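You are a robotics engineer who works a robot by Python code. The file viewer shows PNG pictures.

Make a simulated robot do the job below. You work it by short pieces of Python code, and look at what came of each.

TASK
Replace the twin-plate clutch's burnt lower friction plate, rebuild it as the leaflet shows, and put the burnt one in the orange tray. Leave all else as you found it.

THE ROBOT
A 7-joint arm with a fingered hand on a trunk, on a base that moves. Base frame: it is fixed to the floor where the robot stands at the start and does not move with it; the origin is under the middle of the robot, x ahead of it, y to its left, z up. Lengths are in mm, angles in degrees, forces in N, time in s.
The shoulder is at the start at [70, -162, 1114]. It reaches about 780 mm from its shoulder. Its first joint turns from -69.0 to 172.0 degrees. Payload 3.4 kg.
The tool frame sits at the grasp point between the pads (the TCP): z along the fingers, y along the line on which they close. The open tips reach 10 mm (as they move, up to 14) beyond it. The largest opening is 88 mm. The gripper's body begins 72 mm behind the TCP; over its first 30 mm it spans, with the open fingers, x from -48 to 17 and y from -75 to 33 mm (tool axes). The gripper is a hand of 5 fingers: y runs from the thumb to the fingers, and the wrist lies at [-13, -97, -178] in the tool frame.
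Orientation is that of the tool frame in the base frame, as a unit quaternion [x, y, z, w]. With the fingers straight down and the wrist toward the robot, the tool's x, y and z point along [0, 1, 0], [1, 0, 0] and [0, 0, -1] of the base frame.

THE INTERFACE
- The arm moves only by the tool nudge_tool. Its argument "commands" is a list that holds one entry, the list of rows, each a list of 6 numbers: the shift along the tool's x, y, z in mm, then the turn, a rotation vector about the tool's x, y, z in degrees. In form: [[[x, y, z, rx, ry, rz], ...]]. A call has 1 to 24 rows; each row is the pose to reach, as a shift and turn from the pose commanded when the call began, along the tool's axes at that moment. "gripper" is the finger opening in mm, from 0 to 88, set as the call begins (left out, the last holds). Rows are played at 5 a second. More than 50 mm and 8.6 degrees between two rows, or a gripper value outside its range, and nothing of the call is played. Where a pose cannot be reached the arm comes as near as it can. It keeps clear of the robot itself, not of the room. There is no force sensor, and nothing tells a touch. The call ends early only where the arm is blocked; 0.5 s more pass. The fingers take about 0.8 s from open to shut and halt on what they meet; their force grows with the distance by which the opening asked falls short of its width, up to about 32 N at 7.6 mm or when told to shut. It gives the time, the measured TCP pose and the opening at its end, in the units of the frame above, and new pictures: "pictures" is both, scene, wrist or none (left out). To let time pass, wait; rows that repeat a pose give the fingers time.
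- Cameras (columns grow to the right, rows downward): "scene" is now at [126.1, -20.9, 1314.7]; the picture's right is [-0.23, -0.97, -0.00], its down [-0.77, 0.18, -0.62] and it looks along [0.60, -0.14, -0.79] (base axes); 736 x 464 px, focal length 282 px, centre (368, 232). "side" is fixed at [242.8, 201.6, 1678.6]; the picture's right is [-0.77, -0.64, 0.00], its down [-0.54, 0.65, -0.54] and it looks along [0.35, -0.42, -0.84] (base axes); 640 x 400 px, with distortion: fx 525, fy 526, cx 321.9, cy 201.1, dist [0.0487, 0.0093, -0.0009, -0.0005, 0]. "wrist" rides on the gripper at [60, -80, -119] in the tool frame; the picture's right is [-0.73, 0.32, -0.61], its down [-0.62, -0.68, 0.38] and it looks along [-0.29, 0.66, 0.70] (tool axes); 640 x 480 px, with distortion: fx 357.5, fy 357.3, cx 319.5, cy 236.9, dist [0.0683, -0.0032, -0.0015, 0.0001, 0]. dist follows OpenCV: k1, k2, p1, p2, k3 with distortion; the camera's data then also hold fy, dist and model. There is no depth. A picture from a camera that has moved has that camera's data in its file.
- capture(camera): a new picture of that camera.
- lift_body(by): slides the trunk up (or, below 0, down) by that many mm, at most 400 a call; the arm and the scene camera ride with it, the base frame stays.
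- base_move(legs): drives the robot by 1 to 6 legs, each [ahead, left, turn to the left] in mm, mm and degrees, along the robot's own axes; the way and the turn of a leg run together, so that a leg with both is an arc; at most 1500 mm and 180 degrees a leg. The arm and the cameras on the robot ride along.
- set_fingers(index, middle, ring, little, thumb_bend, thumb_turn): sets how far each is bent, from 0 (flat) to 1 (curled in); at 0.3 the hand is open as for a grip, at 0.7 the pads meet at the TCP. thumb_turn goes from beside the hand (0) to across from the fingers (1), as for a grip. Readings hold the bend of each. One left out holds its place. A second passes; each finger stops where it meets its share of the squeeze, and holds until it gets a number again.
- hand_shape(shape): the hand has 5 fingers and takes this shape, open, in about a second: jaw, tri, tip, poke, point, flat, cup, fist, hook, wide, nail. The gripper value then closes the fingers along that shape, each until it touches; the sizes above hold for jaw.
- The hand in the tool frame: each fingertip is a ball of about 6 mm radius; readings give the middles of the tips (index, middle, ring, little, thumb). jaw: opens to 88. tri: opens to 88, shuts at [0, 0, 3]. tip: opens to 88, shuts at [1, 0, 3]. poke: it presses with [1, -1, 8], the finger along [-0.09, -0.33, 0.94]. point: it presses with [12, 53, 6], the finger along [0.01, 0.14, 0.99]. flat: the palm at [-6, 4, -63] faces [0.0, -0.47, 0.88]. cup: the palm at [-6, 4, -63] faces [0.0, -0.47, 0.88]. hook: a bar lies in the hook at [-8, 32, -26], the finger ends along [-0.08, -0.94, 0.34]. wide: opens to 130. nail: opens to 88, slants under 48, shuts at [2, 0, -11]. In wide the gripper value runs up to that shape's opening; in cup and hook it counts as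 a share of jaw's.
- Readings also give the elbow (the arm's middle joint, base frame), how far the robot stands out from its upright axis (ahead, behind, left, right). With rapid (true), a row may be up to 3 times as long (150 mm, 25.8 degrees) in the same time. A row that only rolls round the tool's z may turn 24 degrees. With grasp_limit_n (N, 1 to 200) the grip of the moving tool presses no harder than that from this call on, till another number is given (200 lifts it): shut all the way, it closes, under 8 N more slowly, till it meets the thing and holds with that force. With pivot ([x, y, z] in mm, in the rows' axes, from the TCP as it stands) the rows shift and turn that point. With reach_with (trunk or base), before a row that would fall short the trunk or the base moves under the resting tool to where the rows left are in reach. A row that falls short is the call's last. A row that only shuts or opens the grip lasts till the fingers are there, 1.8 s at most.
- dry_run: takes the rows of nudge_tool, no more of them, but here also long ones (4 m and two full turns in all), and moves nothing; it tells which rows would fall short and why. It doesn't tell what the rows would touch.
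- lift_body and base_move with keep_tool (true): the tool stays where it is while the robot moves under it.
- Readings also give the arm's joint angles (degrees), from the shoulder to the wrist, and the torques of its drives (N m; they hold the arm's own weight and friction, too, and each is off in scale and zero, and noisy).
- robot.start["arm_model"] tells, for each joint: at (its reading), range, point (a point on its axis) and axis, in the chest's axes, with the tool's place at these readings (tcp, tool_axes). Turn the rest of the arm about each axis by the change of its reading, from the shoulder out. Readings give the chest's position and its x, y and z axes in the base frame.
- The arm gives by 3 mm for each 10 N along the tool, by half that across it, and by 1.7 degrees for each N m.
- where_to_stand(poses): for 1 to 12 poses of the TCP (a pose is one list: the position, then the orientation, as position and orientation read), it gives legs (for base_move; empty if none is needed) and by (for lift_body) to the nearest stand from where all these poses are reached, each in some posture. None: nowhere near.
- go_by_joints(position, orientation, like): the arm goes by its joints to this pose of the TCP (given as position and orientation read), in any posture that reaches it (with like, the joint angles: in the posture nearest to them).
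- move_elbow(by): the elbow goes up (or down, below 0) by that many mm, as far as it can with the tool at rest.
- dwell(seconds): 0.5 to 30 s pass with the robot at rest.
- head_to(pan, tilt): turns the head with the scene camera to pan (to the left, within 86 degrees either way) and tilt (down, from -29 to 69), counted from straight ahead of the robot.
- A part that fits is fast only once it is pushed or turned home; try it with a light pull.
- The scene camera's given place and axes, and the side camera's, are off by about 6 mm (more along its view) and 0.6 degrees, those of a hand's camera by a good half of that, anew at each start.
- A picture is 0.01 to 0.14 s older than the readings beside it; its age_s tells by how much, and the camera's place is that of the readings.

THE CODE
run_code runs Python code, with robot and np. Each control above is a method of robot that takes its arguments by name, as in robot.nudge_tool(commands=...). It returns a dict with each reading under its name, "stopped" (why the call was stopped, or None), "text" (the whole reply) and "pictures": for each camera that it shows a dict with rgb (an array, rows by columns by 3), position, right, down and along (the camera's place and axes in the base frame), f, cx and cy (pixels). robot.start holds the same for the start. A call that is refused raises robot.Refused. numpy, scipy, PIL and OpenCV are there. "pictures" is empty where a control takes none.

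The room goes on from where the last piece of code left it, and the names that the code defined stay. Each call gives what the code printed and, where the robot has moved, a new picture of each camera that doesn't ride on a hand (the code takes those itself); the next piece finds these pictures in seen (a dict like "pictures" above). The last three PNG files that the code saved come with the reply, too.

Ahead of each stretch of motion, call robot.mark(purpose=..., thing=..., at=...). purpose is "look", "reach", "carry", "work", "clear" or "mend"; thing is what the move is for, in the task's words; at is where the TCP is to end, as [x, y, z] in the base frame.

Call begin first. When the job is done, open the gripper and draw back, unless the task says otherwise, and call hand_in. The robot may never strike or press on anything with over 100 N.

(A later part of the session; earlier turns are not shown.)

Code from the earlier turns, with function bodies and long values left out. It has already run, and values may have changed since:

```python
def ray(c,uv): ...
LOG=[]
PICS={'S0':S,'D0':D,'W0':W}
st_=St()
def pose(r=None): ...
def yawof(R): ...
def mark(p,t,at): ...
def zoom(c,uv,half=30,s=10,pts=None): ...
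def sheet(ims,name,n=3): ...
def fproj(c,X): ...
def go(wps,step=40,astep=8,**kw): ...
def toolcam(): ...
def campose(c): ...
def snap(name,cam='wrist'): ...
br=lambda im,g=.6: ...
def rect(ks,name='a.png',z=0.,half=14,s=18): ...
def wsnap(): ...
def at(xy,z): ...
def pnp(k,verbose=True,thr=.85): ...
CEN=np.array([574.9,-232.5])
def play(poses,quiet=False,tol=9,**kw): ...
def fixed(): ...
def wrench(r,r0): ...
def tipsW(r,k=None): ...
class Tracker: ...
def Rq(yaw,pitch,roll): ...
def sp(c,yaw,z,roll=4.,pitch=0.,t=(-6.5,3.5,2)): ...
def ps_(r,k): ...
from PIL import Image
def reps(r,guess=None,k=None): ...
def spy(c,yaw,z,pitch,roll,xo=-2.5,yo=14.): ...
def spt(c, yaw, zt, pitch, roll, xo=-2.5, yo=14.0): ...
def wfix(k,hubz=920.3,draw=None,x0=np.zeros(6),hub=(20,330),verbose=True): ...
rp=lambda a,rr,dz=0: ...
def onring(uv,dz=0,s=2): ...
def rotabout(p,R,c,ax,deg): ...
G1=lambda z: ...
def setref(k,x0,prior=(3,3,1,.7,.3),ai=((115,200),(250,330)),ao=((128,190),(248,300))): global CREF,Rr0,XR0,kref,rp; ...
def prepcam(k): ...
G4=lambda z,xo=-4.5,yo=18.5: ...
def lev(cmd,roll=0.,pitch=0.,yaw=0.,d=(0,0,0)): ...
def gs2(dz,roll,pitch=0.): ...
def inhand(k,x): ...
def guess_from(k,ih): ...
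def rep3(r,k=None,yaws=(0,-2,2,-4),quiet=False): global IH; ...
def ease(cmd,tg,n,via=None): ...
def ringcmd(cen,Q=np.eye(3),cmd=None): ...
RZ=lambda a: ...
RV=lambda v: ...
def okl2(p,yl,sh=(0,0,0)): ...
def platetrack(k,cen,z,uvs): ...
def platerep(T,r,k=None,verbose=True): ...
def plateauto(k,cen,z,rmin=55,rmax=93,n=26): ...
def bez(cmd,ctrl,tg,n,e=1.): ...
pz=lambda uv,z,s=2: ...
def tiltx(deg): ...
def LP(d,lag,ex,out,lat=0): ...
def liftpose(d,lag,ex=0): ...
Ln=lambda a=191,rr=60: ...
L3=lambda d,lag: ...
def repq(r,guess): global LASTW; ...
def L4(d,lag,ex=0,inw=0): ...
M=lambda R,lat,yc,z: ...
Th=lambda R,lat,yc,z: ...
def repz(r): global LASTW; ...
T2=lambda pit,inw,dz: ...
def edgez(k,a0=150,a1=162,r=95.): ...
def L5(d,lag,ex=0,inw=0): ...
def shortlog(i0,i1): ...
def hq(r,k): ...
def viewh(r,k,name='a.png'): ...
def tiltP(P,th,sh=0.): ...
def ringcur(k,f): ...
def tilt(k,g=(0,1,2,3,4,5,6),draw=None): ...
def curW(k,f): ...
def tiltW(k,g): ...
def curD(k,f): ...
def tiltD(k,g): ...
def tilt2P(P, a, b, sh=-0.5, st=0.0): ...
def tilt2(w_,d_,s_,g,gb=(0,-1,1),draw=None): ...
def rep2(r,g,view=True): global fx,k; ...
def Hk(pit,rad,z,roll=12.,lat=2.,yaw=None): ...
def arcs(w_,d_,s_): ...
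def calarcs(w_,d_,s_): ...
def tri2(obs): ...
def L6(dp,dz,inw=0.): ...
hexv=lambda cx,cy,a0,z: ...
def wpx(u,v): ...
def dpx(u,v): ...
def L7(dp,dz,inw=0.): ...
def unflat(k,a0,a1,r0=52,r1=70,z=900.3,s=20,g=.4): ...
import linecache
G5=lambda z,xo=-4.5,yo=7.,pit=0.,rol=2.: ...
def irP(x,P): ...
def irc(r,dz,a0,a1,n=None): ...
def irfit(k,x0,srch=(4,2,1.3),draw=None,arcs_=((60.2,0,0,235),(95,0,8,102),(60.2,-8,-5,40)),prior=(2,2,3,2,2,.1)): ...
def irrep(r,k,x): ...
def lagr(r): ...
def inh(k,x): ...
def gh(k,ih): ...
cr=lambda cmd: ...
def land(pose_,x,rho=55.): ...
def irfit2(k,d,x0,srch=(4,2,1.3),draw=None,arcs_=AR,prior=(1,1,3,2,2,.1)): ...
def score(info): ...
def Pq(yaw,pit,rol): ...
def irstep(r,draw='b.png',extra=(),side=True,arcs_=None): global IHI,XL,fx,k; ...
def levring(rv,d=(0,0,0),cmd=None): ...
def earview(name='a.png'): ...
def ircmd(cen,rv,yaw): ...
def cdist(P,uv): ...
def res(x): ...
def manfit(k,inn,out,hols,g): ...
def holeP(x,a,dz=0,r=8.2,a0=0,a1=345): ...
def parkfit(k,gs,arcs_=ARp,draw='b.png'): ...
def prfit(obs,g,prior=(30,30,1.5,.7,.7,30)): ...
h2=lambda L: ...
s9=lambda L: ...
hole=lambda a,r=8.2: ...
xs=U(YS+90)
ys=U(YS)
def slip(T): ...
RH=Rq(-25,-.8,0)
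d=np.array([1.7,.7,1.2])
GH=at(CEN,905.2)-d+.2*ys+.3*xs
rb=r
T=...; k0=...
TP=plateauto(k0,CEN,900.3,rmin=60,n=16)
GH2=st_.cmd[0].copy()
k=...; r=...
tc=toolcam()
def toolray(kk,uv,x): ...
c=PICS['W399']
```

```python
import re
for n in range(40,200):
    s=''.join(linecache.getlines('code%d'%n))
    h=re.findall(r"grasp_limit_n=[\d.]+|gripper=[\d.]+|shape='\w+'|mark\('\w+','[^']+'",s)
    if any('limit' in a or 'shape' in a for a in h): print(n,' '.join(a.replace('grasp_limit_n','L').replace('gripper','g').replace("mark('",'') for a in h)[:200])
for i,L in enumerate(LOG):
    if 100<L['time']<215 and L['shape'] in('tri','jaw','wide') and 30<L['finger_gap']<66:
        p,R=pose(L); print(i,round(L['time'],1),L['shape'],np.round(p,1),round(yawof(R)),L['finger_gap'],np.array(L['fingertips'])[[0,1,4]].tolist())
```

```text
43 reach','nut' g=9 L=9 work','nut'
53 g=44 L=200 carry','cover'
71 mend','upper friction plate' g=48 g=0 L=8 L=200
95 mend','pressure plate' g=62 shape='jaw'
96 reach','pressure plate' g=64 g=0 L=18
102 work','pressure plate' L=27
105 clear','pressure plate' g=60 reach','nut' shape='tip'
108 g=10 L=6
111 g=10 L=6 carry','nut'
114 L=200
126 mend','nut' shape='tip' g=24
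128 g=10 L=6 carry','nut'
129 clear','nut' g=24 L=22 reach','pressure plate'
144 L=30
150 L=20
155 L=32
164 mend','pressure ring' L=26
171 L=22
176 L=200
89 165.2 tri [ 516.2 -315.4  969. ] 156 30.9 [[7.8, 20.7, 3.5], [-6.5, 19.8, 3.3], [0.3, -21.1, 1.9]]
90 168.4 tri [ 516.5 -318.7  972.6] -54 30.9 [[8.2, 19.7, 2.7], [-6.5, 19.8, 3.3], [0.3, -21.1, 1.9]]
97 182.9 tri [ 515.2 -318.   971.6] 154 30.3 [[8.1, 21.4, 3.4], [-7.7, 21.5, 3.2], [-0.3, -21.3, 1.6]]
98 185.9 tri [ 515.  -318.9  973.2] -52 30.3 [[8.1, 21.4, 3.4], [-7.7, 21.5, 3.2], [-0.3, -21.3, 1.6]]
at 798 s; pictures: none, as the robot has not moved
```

```python
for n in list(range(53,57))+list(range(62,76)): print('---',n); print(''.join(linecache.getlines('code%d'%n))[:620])
for i,L in enumerate(LOG):
    if 196<L['time']<275 and np.linalg.norm(np.array(L['position'][:2])-CEN[:2])<25 or 196<L['time']<215:
        p,R=pose(L); print(i,round(L['time'],1),L['shape'],np.round(p,1),round(yawof(R)),L['finger_gap'],np.array(L['fingertips'])[[0,1,4]].tolist())
```

```text
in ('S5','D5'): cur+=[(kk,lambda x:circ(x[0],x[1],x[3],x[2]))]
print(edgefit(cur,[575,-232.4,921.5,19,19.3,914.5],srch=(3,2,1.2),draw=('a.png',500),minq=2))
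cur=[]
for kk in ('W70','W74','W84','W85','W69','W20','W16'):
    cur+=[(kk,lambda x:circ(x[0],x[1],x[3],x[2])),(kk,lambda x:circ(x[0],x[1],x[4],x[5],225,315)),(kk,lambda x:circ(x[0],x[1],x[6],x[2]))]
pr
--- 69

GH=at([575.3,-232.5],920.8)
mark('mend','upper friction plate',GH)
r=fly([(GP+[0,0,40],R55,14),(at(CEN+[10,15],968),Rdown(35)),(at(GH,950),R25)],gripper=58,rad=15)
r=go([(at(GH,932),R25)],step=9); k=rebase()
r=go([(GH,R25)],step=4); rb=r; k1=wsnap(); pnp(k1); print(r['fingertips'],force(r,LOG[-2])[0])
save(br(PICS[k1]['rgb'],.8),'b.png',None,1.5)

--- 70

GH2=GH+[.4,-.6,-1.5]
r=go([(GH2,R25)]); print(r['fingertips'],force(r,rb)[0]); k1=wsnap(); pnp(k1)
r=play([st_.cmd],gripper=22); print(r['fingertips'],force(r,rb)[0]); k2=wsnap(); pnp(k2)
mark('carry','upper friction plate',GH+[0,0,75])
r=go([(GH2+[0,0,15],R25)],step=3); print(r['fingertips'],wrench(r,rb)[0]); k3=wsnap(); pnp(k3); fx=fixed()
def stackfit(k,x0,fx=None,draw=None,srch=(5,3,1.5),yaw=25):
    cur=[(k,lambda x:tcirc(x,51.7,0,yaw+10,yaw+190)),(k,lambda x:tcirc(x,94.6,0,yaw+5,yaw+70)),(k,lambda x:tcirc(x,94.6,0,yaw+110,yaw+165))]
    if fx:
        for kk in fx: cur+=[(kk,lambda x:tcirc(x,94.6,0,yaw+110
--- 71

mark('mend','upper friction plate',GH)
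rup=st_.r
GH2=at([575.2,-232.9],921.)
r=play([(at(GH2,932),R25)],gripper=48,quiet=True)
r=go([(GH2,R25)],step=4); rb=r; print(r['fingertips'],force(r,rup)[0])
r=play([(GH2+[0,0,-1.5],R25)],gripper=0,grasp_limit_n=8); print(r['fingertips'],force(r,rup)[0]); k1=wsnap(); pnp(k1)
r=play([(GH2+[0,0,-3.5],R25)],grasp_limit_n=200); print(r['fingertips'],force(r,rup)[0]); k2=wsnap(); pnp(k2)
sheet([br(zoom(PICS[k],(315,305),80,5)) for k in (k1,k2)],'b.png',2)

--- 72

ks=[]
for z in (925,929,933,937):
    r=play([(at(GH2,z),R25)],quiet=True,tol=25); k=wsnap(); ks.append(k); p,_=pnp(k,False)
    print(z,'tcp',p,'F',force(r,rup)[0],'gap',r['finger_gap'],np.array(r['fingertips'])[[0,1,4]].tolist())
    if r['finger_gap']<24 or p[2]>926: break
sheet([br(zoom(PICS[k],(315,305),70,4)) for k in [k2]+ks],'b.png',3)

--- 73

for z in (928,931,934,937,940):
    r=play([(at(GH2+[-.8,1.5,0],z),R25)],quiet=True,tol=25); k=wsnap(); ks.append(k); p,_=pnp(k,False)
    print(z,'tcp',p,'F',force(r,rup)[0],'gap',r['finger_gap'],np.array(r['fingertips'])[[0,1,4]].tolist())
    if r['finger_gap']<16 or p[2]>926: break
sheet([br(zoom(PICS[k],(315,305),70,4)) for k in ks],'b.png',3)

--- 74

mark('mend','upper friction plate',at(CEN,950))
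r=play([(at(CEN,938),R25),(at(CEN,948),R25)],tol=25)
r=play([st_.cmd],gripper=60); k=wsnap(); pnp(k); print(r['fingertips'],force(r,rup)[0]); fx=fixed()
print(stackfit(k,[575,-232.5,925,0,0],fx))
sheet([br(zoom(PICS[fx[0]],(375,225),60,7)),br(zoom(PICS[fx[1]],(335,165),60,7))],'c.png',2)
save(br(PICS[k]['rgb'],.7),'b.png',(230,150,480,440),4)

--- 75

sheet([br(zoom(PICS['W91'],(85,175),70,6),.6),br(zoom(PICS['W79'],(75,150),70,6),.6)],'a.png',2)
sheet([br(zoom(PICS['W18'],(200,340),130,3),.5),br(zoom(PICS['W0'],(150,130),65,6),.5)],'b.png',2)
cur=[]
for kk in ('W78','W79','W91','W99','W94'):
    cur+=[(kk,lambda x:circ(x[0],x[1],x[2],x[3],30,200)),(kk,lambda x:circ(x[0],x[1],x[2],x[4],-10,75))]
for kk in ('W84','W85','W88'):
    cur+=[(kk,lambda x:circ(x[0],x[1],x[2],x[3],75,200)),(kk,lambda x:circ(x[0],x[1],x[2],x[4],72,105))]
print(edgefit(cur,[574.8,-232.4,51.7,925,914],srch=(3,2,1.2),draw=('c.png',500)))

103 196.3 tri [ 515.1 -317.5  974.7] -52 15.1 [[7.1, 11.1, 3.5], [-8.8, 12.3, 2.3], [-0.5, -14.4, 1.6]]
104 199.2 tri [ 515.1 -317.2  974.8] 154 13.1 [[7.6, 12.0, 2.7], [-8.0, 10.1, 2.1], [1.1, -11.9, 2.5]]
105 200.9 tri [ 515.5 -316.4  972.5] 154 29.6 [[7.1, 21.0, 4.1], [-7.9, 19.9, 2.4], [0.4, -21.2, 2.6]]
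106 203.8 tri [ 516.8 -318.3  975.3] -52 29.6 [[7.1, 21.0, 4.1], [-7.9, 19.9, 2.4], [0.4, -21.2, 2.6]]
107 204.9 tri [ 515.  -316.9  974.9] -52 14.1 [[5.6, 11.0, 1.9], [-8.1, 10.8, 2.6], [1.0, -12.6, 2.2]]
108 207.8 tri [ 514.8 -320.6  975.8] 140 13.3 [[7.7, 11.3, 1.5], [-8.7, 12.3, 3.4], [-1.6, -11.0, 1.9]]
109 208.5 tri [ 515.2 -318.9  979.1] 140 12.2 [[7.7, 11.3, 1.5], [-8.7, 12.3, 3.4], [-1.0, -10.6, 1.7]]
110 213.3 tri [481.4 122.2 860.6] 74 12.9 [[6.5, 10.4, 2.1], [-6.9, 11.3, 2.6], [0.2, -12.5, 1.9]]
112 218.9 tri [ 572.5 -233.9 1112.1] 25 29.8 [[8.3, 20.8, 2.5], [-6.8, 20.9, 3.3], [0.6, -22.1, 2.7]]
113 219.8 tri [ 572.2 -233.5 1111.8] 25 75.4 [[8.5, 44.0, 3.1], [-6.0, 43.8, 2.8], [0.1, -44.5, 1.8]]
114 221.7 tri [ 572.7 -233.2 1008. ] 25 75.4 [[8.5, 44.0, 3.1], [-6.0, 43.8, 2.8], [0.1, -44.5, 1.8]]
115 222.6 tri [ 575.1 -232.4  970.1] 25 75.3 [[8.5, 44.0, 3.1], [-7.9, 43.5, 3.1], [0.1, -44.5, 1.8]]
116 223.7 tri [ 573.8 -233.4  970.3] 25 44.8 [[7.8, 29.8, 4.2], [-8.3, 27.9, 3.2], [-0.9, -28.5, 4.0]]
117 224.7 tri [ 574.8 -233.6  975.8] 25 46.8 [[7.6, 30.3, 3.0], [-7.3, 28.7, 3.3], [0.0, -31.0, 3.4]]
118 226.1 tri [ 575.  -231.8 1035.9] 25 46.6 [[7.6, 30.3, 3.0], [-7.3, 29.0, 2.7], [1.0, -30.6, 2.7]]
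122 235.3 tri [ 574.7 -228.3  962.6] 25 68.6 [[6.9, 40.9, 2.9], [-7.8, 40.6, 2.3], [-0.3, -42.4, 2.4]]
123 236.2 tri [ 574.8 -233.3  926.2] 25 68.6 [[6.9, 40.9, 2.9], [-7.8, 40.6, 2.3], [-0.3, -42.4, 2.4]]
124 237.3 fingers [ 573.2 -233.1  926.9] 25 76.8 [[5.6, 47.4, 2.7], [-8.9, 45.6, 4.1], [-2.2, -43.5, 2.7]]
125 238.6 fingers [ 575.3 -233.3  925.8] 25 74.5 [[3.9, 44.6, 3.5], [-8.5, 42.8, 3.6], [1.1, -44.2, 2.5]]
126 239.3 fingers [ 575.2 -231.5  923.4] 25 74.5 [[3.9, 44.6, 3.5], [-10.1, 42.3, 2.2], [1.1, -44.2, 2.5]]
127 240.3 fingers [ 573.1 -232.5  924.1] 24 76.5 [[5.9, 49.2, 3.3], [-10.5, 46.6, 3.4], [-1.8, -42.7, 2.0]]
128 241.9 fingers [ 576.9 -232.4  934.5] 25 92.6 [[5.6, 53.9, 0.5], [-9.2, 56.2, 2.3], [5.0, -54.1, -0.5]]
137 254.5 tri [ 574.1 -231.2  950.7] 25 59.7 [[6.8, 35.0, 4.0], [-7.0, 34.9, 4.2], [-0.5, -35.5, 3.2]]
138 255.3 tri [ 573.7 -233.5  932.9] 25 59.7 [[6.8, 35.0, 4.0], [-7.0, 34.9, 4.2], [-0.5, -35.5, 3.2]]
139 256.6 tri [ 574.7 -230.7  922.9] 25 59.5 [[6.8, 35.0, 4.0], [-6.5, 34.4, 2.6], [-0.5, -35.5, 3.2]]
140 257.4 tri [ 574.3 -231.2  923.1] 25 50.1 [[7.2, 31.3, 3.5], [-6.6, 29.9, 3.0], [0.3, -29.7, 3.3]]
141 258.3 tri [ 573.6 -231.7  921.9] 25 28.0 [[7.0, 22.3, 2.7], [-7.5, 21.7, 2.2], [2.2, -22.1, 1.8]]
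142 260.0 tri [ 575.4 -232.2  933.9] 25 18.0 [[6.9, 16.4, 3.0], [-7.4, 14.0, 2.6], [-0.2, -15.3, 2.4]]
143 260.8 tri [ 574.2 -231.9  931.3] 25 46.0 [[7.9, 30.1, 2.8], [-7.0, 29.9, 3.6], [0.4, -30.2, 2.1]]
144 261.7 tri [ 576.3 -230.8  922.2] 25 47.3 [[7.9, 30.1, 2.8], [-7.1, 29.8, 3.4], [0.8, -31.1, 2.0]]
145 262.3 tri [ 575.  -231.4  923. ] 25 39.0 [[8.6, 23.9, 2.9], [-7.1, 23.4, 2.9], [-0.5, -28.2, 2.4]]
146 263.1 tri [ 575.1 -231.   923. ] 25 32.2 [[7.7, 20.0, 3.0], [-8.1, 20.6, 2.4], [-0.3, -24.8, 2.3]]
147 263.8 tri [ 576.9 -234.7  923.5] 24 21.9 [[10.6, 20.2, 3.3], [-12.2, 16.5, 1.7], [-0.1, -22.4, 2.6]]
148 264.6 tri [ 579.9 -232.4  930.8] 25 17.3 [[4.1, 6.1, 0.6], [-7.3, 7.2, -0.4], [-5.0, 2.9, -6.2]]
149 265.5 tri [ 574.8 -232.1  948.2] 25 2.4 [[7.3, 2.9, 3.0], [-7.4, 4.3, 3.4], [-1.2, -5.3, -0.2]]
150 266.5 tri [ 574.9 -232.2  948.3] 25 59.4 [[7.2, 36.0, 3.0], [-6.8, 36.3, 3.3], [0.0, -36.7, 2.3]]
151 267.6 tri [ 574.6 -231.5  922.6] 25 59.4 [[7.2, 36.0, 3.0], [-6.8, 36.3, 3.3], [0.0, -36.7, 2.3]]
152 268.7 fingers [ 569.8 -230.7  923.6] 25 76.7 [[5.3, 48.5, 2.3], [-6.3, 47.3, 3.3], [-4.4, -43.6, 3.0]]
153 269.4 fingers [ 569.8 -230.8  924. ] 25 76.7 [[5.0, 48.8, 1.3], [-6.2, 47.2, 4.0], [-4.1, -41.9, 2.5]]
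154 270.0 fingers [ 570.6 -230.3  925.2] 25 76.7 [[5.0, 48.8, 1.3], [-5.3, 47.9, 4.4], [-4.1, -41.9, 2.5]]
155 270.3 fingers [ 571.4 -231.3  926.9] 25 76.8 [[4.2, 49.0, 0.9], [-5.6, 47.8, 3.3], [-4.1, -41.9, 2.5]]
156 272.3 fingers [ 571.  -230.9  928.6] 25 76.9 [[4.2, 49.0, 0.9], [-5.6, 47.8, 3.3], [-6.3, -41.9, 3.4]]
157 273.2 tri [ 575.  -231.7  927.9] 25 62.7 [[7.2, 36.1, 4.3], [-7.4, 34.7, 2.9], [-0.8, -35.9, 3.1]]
at 798 s; pictures: none, as the robot has not moved
```

```python
import inspect, time
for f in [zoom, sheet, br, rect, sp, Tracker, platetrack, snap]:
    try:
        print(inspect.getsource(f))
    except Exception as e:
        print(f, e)
k=wsnap(); a,b=fixed()
from PIL import Image
Image.fromarray(PICS[k]['rgb']).resize((1280,960)).save('w.png')
Image.fromarray(PICS[a]['rgb']).resize((1472,928)).save('s.png')
Image.fromarray(PICS[b]['rgb']).resize((1280,800)).save('d.png')
print(st_.cmd[0], st_.r['fingertips'], st_.r['finger_gap'])
```

```text
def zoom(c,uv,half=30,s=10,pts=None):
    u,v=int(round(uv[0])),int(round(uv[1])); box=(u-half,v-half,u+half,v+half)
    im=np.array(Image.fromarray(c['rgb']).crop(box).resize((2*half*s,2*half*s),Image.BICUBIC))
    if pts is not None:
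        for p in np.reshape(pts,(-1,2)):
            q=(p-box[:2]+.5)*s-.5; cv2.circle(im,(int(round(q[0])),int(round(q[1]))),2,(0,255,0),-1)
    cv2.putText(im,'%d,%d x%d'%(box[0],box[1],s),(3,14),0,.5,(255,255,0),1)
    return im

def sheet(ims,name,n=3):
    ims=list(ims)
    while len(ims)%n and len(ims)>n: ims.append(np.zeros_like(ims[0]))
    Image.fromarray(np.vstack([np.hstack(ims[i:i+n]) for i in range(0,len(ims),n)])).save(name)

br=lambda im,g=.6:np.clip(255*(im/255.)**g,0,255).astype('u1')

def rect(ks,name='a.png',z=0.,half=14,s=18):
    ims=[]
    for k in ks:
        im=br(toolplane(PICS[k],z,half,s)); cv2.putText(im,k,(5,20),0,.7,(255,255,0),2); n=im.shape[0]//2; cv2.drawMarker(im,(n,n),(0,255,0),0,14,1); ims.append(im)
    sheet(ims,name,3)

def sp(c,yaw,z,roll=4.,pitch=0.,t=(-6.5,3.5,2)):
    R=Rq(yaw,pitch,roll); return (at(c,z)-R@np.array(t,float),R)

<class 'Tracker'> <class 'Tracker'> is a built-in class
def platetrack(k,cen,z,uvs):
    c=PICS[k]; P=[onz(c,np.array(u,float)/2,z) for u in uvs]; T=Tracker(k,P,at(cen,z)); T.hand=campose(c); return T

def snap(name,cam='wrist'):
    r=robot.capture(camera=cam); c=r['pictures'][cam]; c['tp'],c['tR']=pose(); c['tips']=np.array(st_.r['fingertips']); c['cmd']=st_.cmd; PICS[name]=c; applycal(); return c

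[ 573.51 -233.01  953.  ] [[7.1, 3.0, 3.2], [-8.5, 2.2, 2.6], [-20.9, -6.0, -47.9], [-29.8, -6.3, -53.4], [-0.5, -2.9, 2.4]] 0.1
at 798 s; pictures: w.png, s.png, d.png
```

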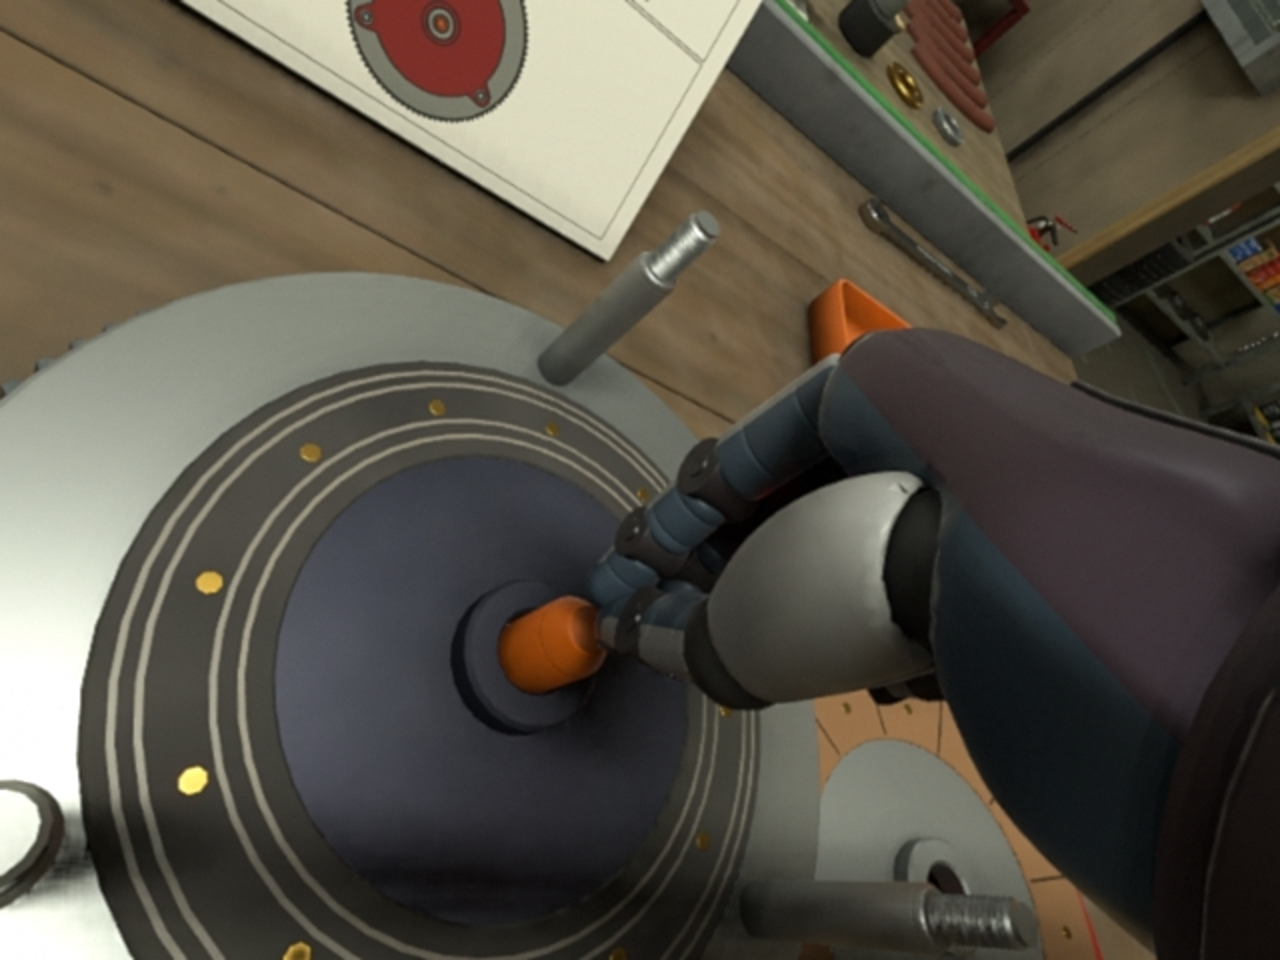

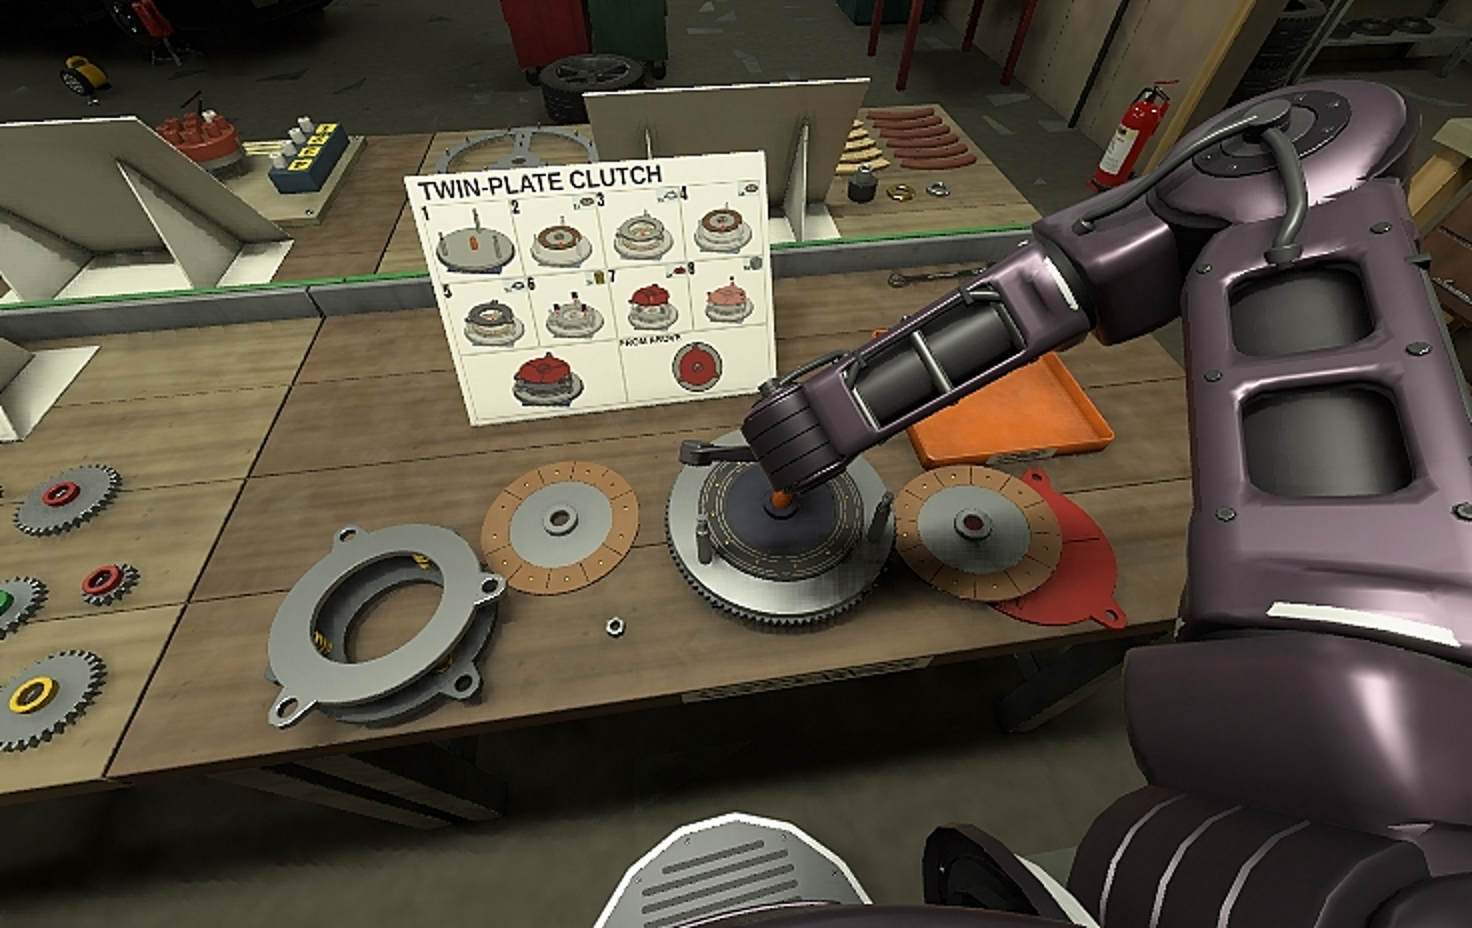

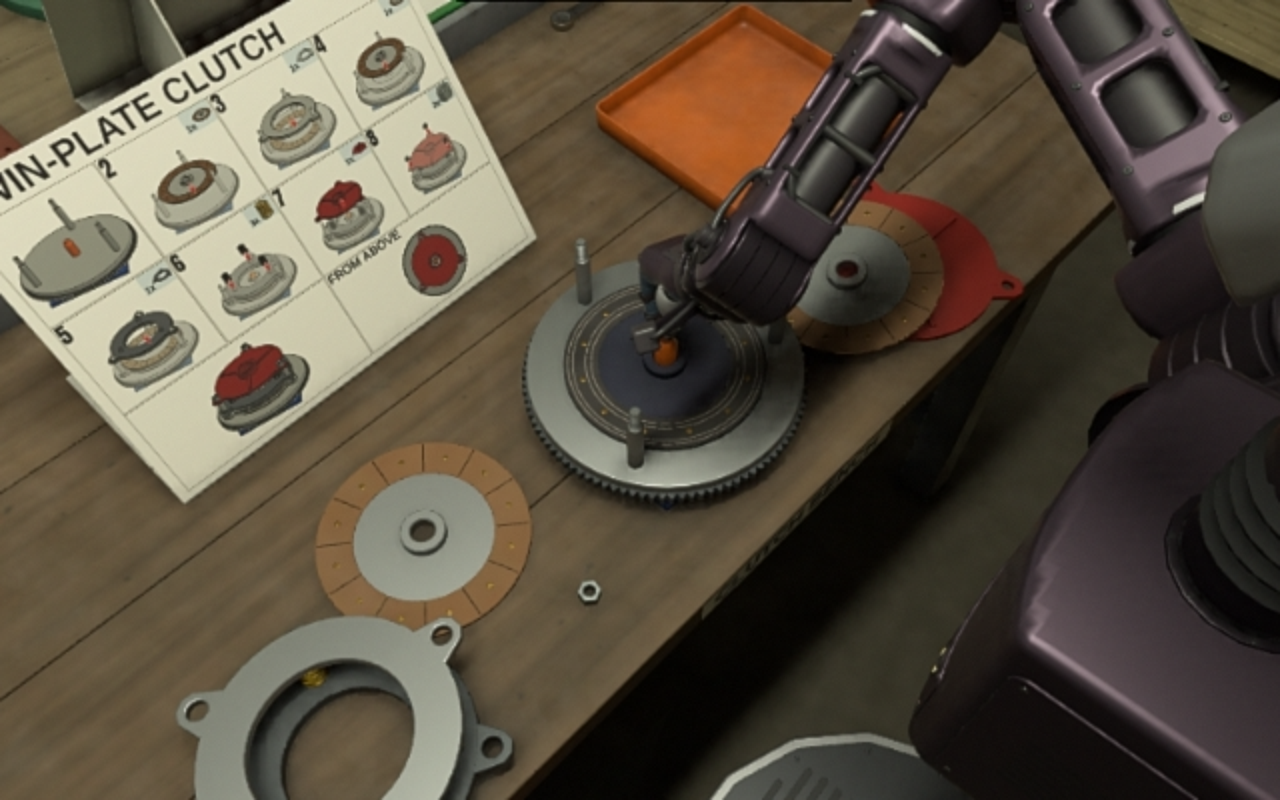

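```python
import linecache
names=sorted([int(n[4:]) for n in linecache.cache if n.startswith('code') and n[4:].isdigit()])
print(names[-5:])
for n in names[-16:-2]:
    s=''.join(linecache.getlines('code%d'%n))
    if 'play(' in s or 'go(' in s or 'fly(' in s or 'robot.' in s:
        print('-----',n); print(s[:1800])
for i,r in list(enumerate(LOG))[-14:]:
    print(i,r['time'],np.round(r['position'],1),r['finger_gap'],np.array(r['fingertips'])[[0,1,2,4]].tolist(),r.get('bend'))
```

```text
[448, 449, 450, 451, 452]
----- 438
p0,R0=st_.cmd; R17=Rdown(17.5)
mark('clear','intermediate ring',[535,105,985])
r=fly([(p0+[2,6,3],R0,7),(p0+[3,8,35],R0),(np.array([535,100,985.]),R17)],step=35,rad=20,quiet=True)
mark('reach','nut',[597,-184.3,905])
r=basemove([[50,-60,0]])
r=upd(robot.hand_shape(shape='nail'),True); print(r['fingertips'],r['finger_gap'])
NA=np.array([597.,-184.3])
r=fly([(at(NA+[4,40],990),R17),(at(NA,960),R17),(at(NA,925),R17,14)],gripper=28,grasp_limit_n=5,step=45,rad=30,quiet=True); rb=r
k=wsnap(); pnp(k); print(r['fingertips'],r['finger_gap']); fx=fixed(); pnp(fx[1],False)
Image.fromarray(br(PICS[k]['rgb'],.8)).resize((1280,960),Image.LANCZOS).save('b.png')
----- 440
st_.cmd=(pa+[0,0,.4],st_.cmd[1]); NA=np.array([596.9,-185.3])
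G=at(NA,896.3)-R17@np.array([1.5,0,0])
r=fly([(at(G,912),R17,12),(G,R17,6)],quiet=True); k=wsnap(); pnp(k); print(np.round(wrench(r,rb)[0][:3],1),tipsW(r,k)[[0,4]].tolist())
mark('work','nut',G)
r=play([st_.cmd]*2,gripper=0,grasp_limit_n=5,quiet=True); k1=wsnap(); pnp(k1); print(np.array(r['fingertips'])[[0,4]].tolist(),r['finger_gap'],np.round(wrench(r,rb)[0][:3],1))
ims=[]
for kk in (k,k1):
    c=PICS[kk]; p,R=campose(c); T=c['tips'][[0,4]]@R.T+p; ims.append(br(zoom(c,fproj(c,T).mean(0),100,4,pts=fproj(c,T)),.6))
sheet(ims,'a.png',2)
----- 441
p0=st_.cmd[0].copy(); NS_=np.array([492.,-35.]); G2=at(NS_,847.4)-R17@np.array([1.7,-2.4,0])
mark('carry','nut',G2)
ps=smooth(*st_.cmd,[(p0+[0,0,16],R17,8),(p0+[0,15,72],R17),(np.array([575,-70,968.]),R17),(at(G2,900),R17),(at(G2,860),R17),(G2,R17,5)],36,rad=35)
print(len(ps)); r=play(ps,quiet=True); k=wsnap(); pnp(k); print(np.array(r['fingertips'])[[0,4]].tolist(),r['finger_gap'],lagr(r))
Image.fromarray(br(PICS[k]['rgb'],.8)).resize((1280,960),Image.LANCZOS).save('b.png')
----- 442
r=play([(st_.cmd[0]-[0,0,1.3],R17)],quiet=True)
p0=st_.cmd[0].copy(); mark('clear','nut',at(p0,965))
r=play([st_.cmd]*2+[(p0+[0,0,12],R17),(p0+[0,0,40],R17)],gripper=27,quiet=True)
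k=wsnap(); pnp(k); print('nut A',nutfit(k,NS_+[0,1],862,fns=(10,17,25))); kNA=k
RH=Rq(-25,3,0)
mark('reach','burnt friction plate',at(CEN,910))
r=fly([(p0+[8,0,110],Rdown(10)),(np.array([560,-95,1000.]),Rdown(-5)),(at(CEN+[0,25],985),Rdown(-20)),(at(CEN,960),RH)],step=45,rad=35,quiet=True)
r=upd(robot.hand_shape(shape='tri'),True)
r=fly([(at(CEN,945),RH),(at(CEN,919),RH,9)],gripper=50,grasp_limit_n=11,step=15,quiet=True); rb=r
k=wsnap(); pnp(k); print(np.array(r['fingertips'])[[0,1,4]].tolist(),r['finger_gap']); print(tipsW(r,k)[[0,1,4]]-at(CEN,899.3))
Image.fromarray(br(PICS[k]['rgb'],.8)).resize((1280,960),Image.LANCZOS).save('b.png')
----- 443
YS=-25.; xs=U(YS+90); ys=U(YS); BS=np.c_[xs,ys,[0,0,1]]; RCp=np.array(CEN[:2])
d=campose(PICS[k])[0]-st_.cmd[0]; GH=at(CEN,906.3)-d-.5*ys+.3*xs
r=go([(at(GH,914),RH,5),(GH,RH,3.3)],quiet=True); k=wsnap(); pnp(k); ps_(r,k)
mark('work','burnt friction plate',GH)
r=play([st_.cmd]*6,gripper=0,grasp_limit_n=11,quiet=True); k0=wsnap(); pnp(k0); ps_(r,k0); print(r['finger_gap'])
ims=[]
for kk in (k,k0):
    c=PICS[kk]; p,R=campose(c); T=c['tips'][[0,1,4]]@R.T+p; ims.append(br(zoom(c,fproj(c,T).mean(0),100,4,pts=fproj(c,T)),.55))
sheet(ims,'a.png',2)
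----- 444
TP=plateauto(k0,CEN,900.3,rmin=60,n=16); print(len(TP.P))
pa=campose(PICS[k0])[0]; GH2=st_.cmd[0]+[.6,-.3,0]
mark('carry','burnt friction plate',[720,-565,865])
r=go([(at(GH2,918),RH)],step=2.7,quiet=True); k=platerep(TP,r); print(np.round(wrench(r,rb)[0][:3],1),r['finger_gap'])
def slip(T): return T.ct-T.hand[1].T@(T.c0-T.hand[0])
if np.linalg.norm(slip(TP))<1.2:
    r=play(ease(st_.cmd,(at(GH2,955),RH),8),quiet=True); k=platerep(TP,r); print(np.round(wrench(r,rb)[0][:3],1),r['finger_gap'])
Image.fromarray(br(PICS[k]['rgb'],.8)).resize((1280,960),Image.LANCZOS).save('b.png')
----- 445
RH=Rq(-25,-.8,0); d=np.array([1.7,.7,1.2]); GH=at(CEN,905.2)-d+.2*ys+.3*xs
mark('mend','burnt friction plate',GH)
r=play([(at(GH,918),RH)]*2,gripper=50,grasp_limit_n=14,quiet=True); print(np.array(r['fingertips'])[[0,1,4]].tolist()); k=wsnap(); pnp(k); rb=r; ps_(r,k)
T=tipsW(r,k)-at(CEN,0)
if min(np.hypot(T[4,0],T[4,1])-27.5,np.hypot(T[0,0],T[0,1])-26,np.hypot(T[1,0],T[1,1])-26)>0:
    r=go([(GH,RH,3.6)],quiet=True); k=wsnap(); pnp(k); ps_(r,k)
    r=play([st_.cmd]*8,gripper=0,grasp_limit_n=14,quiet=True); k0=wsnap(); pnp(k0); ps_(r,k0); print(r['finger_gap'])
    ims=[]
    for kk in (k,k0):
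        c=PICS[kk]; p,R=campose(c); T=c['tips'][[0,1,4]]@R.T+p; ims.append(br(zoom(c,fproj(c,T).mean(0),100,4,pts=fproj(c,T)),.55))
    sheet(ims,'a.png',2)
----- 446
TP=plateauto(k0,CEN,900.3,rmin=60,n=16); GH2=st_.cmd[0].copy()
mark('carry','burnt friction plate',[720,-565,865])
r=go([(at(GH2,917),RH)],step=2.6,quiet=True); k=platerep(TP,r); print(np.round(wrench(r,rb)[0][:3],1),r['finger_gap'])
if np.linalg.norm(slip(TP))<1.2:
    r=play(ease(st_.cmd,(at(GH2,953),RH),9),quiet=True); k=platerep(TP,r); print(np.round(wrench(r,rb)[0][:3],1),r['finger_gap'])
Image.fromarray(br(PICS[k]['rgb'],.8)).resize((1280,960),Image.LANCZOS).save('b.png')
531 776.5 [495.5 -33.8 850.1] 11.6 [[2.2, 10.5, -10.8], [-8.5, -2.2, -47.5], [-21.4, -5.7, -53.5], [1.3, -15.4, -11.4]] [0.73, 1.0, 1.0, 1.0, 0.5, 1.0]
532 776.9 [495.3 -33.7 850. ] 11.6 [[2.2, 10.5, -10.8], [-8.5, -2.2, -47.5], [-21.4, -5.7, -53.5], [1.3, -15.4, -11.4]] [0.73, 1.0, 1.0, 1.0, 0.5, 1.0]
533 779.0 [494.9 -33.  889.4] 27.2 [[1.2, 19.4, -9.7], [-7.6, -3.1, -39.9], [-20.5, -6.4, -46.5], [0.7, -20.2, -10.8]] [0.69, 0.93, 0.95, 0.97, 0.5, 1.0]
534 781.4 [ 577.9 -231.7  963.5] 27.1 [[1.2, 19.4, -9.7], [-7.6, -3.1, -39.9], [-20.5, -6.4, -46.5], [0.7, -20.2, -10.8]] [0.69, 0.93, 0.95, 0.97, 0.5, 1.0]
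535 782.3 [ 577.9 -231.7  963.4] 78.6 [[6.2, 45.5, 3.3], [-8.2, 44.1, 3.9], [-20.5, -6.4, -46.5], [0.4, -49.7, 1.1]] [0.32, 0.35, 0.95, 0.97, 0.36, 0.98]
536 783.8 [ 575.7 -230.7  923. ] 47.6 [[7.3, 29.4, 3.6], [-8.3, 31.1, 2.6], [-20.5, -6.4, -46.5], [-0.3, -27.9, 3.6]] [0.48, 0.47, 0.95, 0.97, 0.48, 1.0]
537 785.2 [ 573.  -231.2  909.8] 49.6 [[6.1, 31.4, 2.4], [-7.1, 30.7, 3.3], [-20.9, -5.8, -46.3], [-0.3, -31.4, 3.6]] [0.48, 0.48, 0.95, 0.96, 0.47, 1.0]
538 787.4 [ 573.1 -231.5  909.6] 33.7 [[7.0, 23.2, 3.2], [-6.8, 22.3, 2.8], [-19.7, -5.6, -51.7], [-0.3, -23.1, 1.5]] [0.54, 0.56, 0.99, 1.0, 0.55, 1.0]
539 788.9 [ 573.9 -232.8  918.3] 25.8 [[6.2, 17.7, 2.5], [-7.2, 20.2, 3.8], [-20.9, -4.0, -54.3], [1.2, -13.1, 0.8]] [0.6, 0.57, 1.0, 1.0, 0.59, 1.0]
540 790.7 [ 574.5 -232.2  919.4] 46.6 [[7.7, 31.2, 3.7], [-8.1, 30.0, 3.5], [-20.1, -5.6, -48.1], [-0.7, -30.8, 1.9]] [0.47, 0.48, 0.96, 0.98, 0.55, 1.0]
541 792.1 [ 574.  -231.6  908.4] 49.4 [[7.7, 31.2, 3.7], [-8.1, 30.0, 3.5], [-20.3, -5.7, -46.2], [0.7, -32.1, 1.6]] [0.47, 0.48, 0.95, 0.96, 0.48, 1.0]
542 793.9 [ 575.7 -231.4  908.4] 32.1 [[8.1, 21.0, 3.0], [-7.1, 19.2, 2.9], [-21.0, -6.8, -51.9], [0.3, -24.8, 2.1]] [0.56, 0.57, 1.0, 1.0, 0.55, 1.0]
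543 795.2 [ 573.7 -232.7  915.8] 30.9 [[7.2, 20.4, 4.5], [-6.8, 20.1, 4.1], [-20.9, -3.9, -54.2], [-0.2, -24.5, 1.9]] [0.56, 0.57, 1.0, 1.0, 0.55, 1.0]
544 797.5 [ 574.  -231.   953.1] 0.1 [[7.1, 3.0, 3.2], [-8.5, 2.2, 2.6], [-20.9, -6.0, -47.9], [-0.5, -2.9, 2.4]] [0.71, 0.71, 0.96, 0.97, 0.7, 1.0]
at 798 s; pictures: none, as the robot has not moved
```

```python
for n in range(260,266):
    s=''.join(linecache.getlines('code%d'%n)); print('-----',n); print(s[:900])
# pictures whose pose had yaw 62 and lay over the clutch
ks=[kk for kk in PICS if kk[0]=='W' and 'cmd' in PICS[kk] and abs(yawof(PICS[kk]['cmd'][1])-62)<8 and np.linalg.norm(PICS[kk]['cmd'][0][:2]-CEN[:2])<150 and abs(PICS[kk]['cmd'][1][2,2]+1)<1e-4]
for kk in ks: print(kk,np.round(PICS[kk]['cmd'][0],1),round(yawof(PICS[kk]['cmd'][1]),1),PICS[kk]['tips'][[0,1,4]].tolist())
for i,r in enumerate(LOG):
    p,R=pose(r)
    if abs(yawof(R)-60)<17 and abs(R[2,2]+1)<1e-3 and p[1]<-200 and 20<r['finger_gap']<40 and p[2]<1020 and i>150 and abs(r['fingertips'][0][1]-20)<6: print(i,r['time'],np.round(p,1),r['finger_gap'],np.array(r['fingertips'])[[0,1,4]].tolist())
```

```text
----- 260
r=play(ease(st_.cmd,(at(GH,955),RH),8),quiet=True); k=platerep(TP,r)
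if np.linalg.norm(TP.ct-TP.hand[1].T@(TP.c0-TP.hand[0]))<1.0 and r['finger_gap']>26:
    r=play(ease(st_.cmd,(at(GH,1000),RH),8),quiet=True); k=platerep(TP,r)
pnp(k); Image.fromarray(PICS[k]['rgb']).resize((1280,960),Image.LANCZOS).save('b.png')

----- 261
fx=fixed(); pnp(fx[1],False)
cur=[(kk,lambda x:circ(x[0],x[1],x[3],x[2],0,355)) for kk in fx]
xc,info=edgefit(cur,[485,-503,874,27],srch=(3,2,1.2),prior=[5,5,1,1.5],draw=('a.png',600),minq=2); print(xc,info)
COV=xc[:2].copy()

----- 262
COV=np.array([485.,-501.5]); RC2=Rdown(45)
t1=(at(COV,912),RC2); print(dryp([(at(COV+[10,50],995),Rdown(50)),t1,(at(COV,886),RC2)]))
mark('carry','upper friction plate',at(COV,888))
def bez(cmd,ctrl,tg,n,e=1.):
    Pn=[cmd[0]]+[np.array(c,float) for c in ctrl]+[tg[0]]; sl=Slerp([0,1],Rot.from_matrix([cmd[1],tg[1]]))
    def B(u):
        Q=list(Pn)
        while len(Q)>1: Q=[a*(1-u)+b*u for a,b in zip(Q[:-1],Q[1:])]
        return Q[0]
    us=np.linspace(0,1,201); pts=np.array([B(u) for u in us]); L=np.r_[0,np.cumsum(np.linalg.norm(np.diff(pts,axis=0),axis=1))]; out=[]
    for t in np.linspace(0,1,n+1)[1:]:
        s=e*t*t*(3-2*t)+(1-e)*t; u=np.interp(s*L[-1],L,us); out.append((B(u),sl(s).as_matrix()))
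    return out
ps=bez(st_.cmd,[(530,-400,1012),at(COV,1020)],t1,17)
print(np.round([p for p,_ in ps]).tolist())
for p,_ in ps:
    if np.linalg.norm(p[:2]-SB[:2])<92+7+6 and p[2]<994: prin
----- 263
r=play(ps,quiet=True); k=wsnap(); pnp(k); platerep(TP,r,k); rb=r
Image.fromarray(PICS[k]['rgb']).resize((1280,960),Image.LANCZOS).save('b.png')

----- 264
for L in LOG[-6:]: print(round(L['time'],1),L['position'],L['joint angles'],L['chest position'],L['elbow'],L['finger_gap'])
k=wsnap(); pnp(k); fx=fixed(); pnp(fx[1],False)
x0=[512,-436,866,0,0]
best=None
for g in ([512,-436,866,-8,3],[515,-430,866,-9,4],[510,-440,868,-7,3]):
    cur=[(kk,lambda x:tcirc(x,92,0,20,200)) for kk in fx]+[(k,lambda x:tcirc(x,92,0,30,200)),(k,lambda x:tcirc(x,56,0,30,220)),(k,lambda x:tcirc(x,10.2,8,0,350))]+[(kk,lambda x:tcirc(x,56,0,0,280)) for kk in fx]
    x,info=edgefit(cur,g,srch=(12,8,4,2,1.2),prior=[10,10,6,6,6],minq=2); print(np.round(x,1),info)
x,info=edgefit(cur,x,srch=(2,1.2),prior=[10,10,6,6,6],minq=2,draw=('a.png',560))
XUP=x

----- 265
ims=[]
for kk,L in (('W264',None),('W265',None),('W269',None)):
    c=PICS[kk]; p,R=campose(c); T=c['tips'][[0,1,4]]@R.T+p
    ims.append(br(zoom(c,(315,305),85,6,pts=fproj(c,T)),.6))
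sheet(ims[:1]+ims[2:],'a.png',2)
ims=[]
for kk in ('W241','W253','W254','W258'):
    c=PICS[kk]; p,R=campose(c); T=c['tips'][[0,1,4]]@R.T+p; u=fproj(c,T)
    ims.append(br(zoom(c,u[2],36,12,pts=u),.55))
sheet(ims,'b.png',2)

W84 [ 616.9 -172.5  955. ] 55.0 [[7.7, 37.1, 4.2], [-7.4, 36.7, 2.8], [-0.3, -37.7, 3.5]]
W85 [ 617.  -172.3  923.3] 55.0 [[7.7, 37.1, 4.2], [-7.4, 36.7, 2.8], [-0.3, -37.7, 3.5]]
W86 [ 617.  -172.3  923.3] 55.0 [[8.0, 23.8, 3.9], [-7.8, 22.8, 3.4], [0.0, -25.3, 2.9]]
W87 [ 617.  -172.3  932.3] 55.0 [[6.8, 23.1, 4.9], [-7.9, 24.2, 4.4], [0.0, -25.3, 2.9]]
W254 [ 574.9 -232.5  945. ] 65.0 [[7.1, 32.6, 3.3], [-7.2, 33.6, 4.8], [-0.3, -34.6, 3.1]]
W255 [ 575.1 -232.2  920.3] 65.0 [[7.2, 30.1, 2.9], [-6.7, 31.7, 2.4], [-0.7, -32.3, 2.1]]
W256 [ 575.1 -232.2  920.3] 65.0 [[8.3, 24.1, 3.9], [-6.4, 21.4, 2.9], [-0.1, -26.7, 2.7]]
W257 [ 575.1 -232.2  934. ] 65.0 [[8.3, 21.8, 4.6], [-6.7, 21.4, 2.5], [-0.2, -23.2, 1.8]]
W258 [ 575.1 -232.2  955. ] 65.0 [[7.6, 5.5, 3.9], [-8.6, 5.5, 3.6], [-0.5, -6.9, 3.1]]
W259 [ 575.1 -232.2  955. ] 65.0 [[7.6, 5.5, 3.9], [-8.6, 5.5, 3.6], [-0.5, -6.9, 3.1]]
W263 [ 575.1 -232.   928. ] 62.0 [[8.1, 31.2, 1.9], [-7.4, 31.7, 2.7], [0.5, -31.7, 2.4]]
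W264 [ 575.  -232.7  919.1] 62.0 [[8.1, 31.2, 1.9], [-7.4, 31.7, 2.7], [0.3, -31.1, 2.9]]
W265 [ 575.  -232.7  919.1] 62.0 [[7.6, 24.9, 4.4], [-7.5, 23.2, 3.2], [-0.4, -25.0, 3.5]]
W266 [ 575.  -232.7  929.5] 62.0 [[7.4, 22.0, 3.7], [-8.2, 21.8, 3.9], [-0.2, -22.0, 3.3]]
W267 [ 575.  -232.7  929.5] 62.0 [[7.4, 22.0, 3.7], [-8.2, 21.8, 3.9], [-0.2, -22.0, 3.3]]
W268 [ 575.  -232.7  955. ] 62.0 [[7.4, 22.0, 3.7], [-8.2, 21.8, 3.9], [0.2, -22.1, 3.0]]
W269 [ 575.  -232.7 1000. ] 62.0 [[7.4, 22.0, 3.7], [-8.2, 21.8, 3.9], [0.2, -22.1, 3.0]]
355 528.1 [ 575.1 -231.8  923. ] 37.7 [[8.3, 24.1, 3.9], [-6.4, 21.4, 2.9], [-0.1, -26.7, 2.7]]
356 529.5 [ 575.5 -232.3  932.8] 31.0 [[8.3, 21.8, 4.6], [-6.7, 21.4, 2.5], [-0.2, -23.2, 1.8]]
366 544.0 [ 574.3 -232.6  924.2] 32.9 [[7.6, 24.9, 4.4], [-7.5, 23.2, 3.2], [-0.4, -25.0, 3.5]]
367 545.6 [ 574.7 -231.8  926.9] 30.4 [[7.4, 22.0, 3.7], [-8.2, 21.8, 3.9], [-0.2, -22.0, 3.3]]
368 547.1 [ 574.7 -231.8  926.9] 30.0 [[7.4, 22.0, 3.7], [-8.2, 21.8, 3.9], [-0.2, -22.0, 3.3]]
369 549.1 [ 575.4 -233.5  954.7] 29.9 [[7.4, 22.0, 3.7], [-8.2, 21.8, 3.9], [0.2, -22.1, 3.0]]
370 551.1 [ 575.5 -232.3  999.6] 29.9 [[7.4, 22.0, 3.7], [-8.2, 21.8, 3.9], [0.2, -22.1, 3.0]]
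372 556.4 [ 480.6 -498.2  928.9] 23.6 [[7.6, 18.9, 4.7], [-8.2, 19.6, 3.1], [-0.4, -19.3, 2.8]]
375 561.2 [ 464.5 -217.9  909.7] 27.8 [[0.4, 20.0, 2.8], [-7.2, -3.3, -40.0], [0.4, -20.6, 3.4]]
at 798 s; pictures: none, as the robot has not moved
```

```python
for i,r in enumerate(LOG[:135]):
    p,R=pose(r); F=np.array(r['fingertips'])
    if 15<r['finger_gap']<80 and i>85: print(i,r['time'],np.round(p,1),r['finger_gap'],F[[0,1,4]].tolist(),'d %.1f'%((F[0,1]+F[1,1])/2-F[4,1]))
ims=[]
for kk in ('W264','W265','W266','W269'):
    c=PICS[kk]; p,R=campose(c); T=c['tips'][[0,1,4]]@R.T+p
    ims.append(br(zoom(c,(315,305),70,5,pts=fproj(c,T)),.6))
sheet(ims,'a.png',2)
```

```text
86 160.0 [ 515.5 -317.9  970.3] 29.8 [[7.4, 20.1, 2.3], [-7.2, 21.3, 3.6], [-0.1, -21.9, 3.4]] d 42.6
89 165.2 [ 516.2 -315.4  969. ] 30.9 [[7.8, 20.7, 3.5], [-6.5, 19.8, 3.3], [0.3, -21.1, 1.9]] d 41.4
90 168.4 [ 516.5 -318.7  972.6] 30.9 [[8.2, 19.7, 2.7], [-6.5, 19.8, 3.3], [0.3, -21.1, 1.9]] d 40.9
93 174.4 [ 516.2 -316.2  970.1] 29.4 [[6.5, 20.2, 4.4], [-7.5, 19.8, 4.9], [1.2, -22.3, 2.4]] d 42.3
94 177.3 [ 516.6 -317.8  972.7] 29.7 [[7.1, 20.7, 3.9], [-7.5, 19.8, 4.9], [1.2, -22.3, 2.4]] d 42.5
97 182.9 [ 515.2 -318.   971.6] 30.3 [[8.1, 21.4, 3.4], [-7.7, 21.5, 3.2], [-0.3, -21.3, 1.6]] d 42.8
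98 185.9 [ 515.  -318.9  973.2] 30.3 [[8.1, 21.4, 3.4], [-7.7, 21.5, 3.2], [-0.3, -21.3, 1.6]] d 42.8
99 187.5 [ 515.5 -317.5  973.5] 16.7 [[6.8, 9.5, 3.2], [-8.0, 12.0, 1.4], [0.6, -14.9, 2.4]] d 25.6
100 190.5 [ 513.5 -320.   974.1] 15.8 [[7.7, 8.9, 1.9], [-8.0, 12.0, 1.4], [-0.1, -11.7, 0.5]] d 22.1
101 192.0 [ 516.5 -317.1  972.5] 27.5 [[6.7, 20.4, 4.3], [-6.9, 19.7, 3.2], [-0.4, -21.3, 2.5]] d 41.3
102 194.9 [ 515.5 -318.9  973.6] 27.5 [[6.7, 20.4, 4.3], [-6.9, 19.7, 3.2], [-0.4, -21.3, 2.5]] d 41.3
103 196.3 [ 515.1 -317.5  974.7] 15.1 [[7.1, 11.1, 3.5], [-8.8, 12.3, 2.3], [-0.5, -14.4, 1.6]] d 26.1
105 200.9 [ 515.5 -316.4  972.5] 29.6 [[7.1, 21.0, 4.1], [-7.9, 19.9, 2.4], [0.4, -21.2, 2.6]] d 41.6
106 203.8 [ 516.8 -318.3  975.3] 29.6 [[7.1, 21.0, 4.1], [-7.9, 19.9, 2.4], [0.4, -21.2, 2.6]] d 41.6
111 215.6 [481.  123.  860.8] 29.6 [[7.5, 21.0, 3.1], [-7.9, 19.9, 3.4], [0.6, -22.1, 2.7]] d 42.5
112 218.9 [ 572.5 -233.9 1112.1] 29.8 [[8.3, 20.8, 2.5], [-6.8, 20.9, 3.3], [0.6, -22.1, 2.7]] d 43.0
113 219.8 [ 572.2 -233.5 1111.8] 75.4 [[8.5, 44.0, 3.1], [-6.0, 43.8, 2.8], [0.1, -44.5, 1.8]] d 88.4
114 221.7 [ 572.7 -233.2 1008. ] 75.4 [[8.5, 44.0, 3.1], [-6.0, 43.8, 2.8], [0.1, -44.5, 1.8]] d 88.4
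115 222.6 [ 575.1 -232.4  970.1] 75.3 [[8.5, 44.0, 3.1], [-7.9, 43.5, 3.1], [0.1, -44.5, 1.8]] d 88.2
116 223.7 [ 573.8 -233.4  970.3] 44.8 [[7.8, 29.8, 4.2], [-8.3, 27.9, 3.2], [-0.9, -28.5, 4.0]] d 57.4
117 224.7 [ 574.8 -233.6  975.8] 46.8 [[7.6, 30.3, 3.0], [-7.3, 28.7, 3.3], [0.0, -31.0, 3.4]] d 60.5
118 226.1 [ 575.  -231.8 1035.9] 46.6 [[7.6, 30.3, 3.0], [-7.3, 29.0, 2.7], [1.0, -30.6, 2.7]] d 60.2
119 230.0 [ 485.8 -506.9  879.9] 46.2 [[7.7, 29.7, 3.6], [-7.5, 29.3, 2.7], [0.4, -31.2, 2.6]] d 60.7
120 230.9 [ 484.4 -505.1  870.5] 46.2 [[6.6, 29.1, 2.9], [-7.5, 29.3, 2.7], [-0.5, -31.5, 2.0]] d 60.7
121 232.3 [ 485.5 -503.2  868.3] 75.5 [[8.3, 43.3, 3.7], [-7.1, 42.8, 3.1], [-0.1, -44.3, 2.8]] d 87.3
122 235.3 [ 574.7 -228.3  962.6] 68.6 [[6.9, 40.9, 2.9], [-7.8, 40.6, 2.3], [-0.3, -42.4, 2.4]] d 83.2
123 236.2 [ 574.8 -233.3  926.2] 68.6 [[6.9, 40.9, 2.9], [-7.8, 40.6, 2.3], [-0.3, -42.4, 2.4]] d 83.2
124 237.3 [ 573.2 -233.1  926.9] 76.8 [[5.6, 47.4, 2.7], [-8.9, 45.6, 4.1], [-2.2, -43.5, 2.7]] d 90.0
125 238.6 [ 575.3 -233.3  925.8] 74.5 [[3.9, 44.6, 3.5], [-8.5, 42.8, 3.6], [1.1, -44.2, 2.5]] d 87.9
126 239.3 [ 575.2 -231.5  923.4] 74.5 [[3.9, 44.6, 3.5], [-10.1, 42.3, 2.2], [1.1, -44.2, 2.5]] d 87.7
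127 240.3 [ 573.1 -232.5  924.1] 76.5 [[5.9, 49.2, 3.3], [-10.5, 46.6, 3.4], [-1.8, -42.7, 2.0]] d 90.6
129 244.0 [ 618.   -72.6 1010.9] 63.4 [[7.7, 37.1, 4.2], [-7.4, 36.7, 2.8], [-0.3, -37.7, 3.5]] d 74.6
130 245.8 [ 617.6 -172.4 1011.4] 63.4 [[7.7, 37.1, 4.2], [-7.4, 36.7, 2.8], [-0.3, -37.7, 3.5]] d 74.6
131 246.8 [ 615.4 -172.7  953.4] 63.4 [[7.7, 37.1, 4.2], [-7.4, 36.7, 2.8], [-0.3, -37.7, 3.5]] d 74.6
132 247.9 [ 618.  -171.3  924.4] 63.4 [[7.7, 37.1, 4.2], [-7.4, 36.7, 2.8], [-0.3, -37.7, 3.5]] d 74.6
133 249.3 [ 617.9 -171.2  924.4] 27.5 [[8.0, 23.8, 3.9], [-7.8, 22.8, 3.4], [0.0, -25.3, 2.9]] d 48.6
134 250.4 [ 617.7 -171.9  929. ] 31.0 [[6.8, 23.1, 4.9], [-7.9, 24.2, 4.4], [0.0, -25.3, 2.9]] d 49.0
at 798 s; pictures: a.png
```

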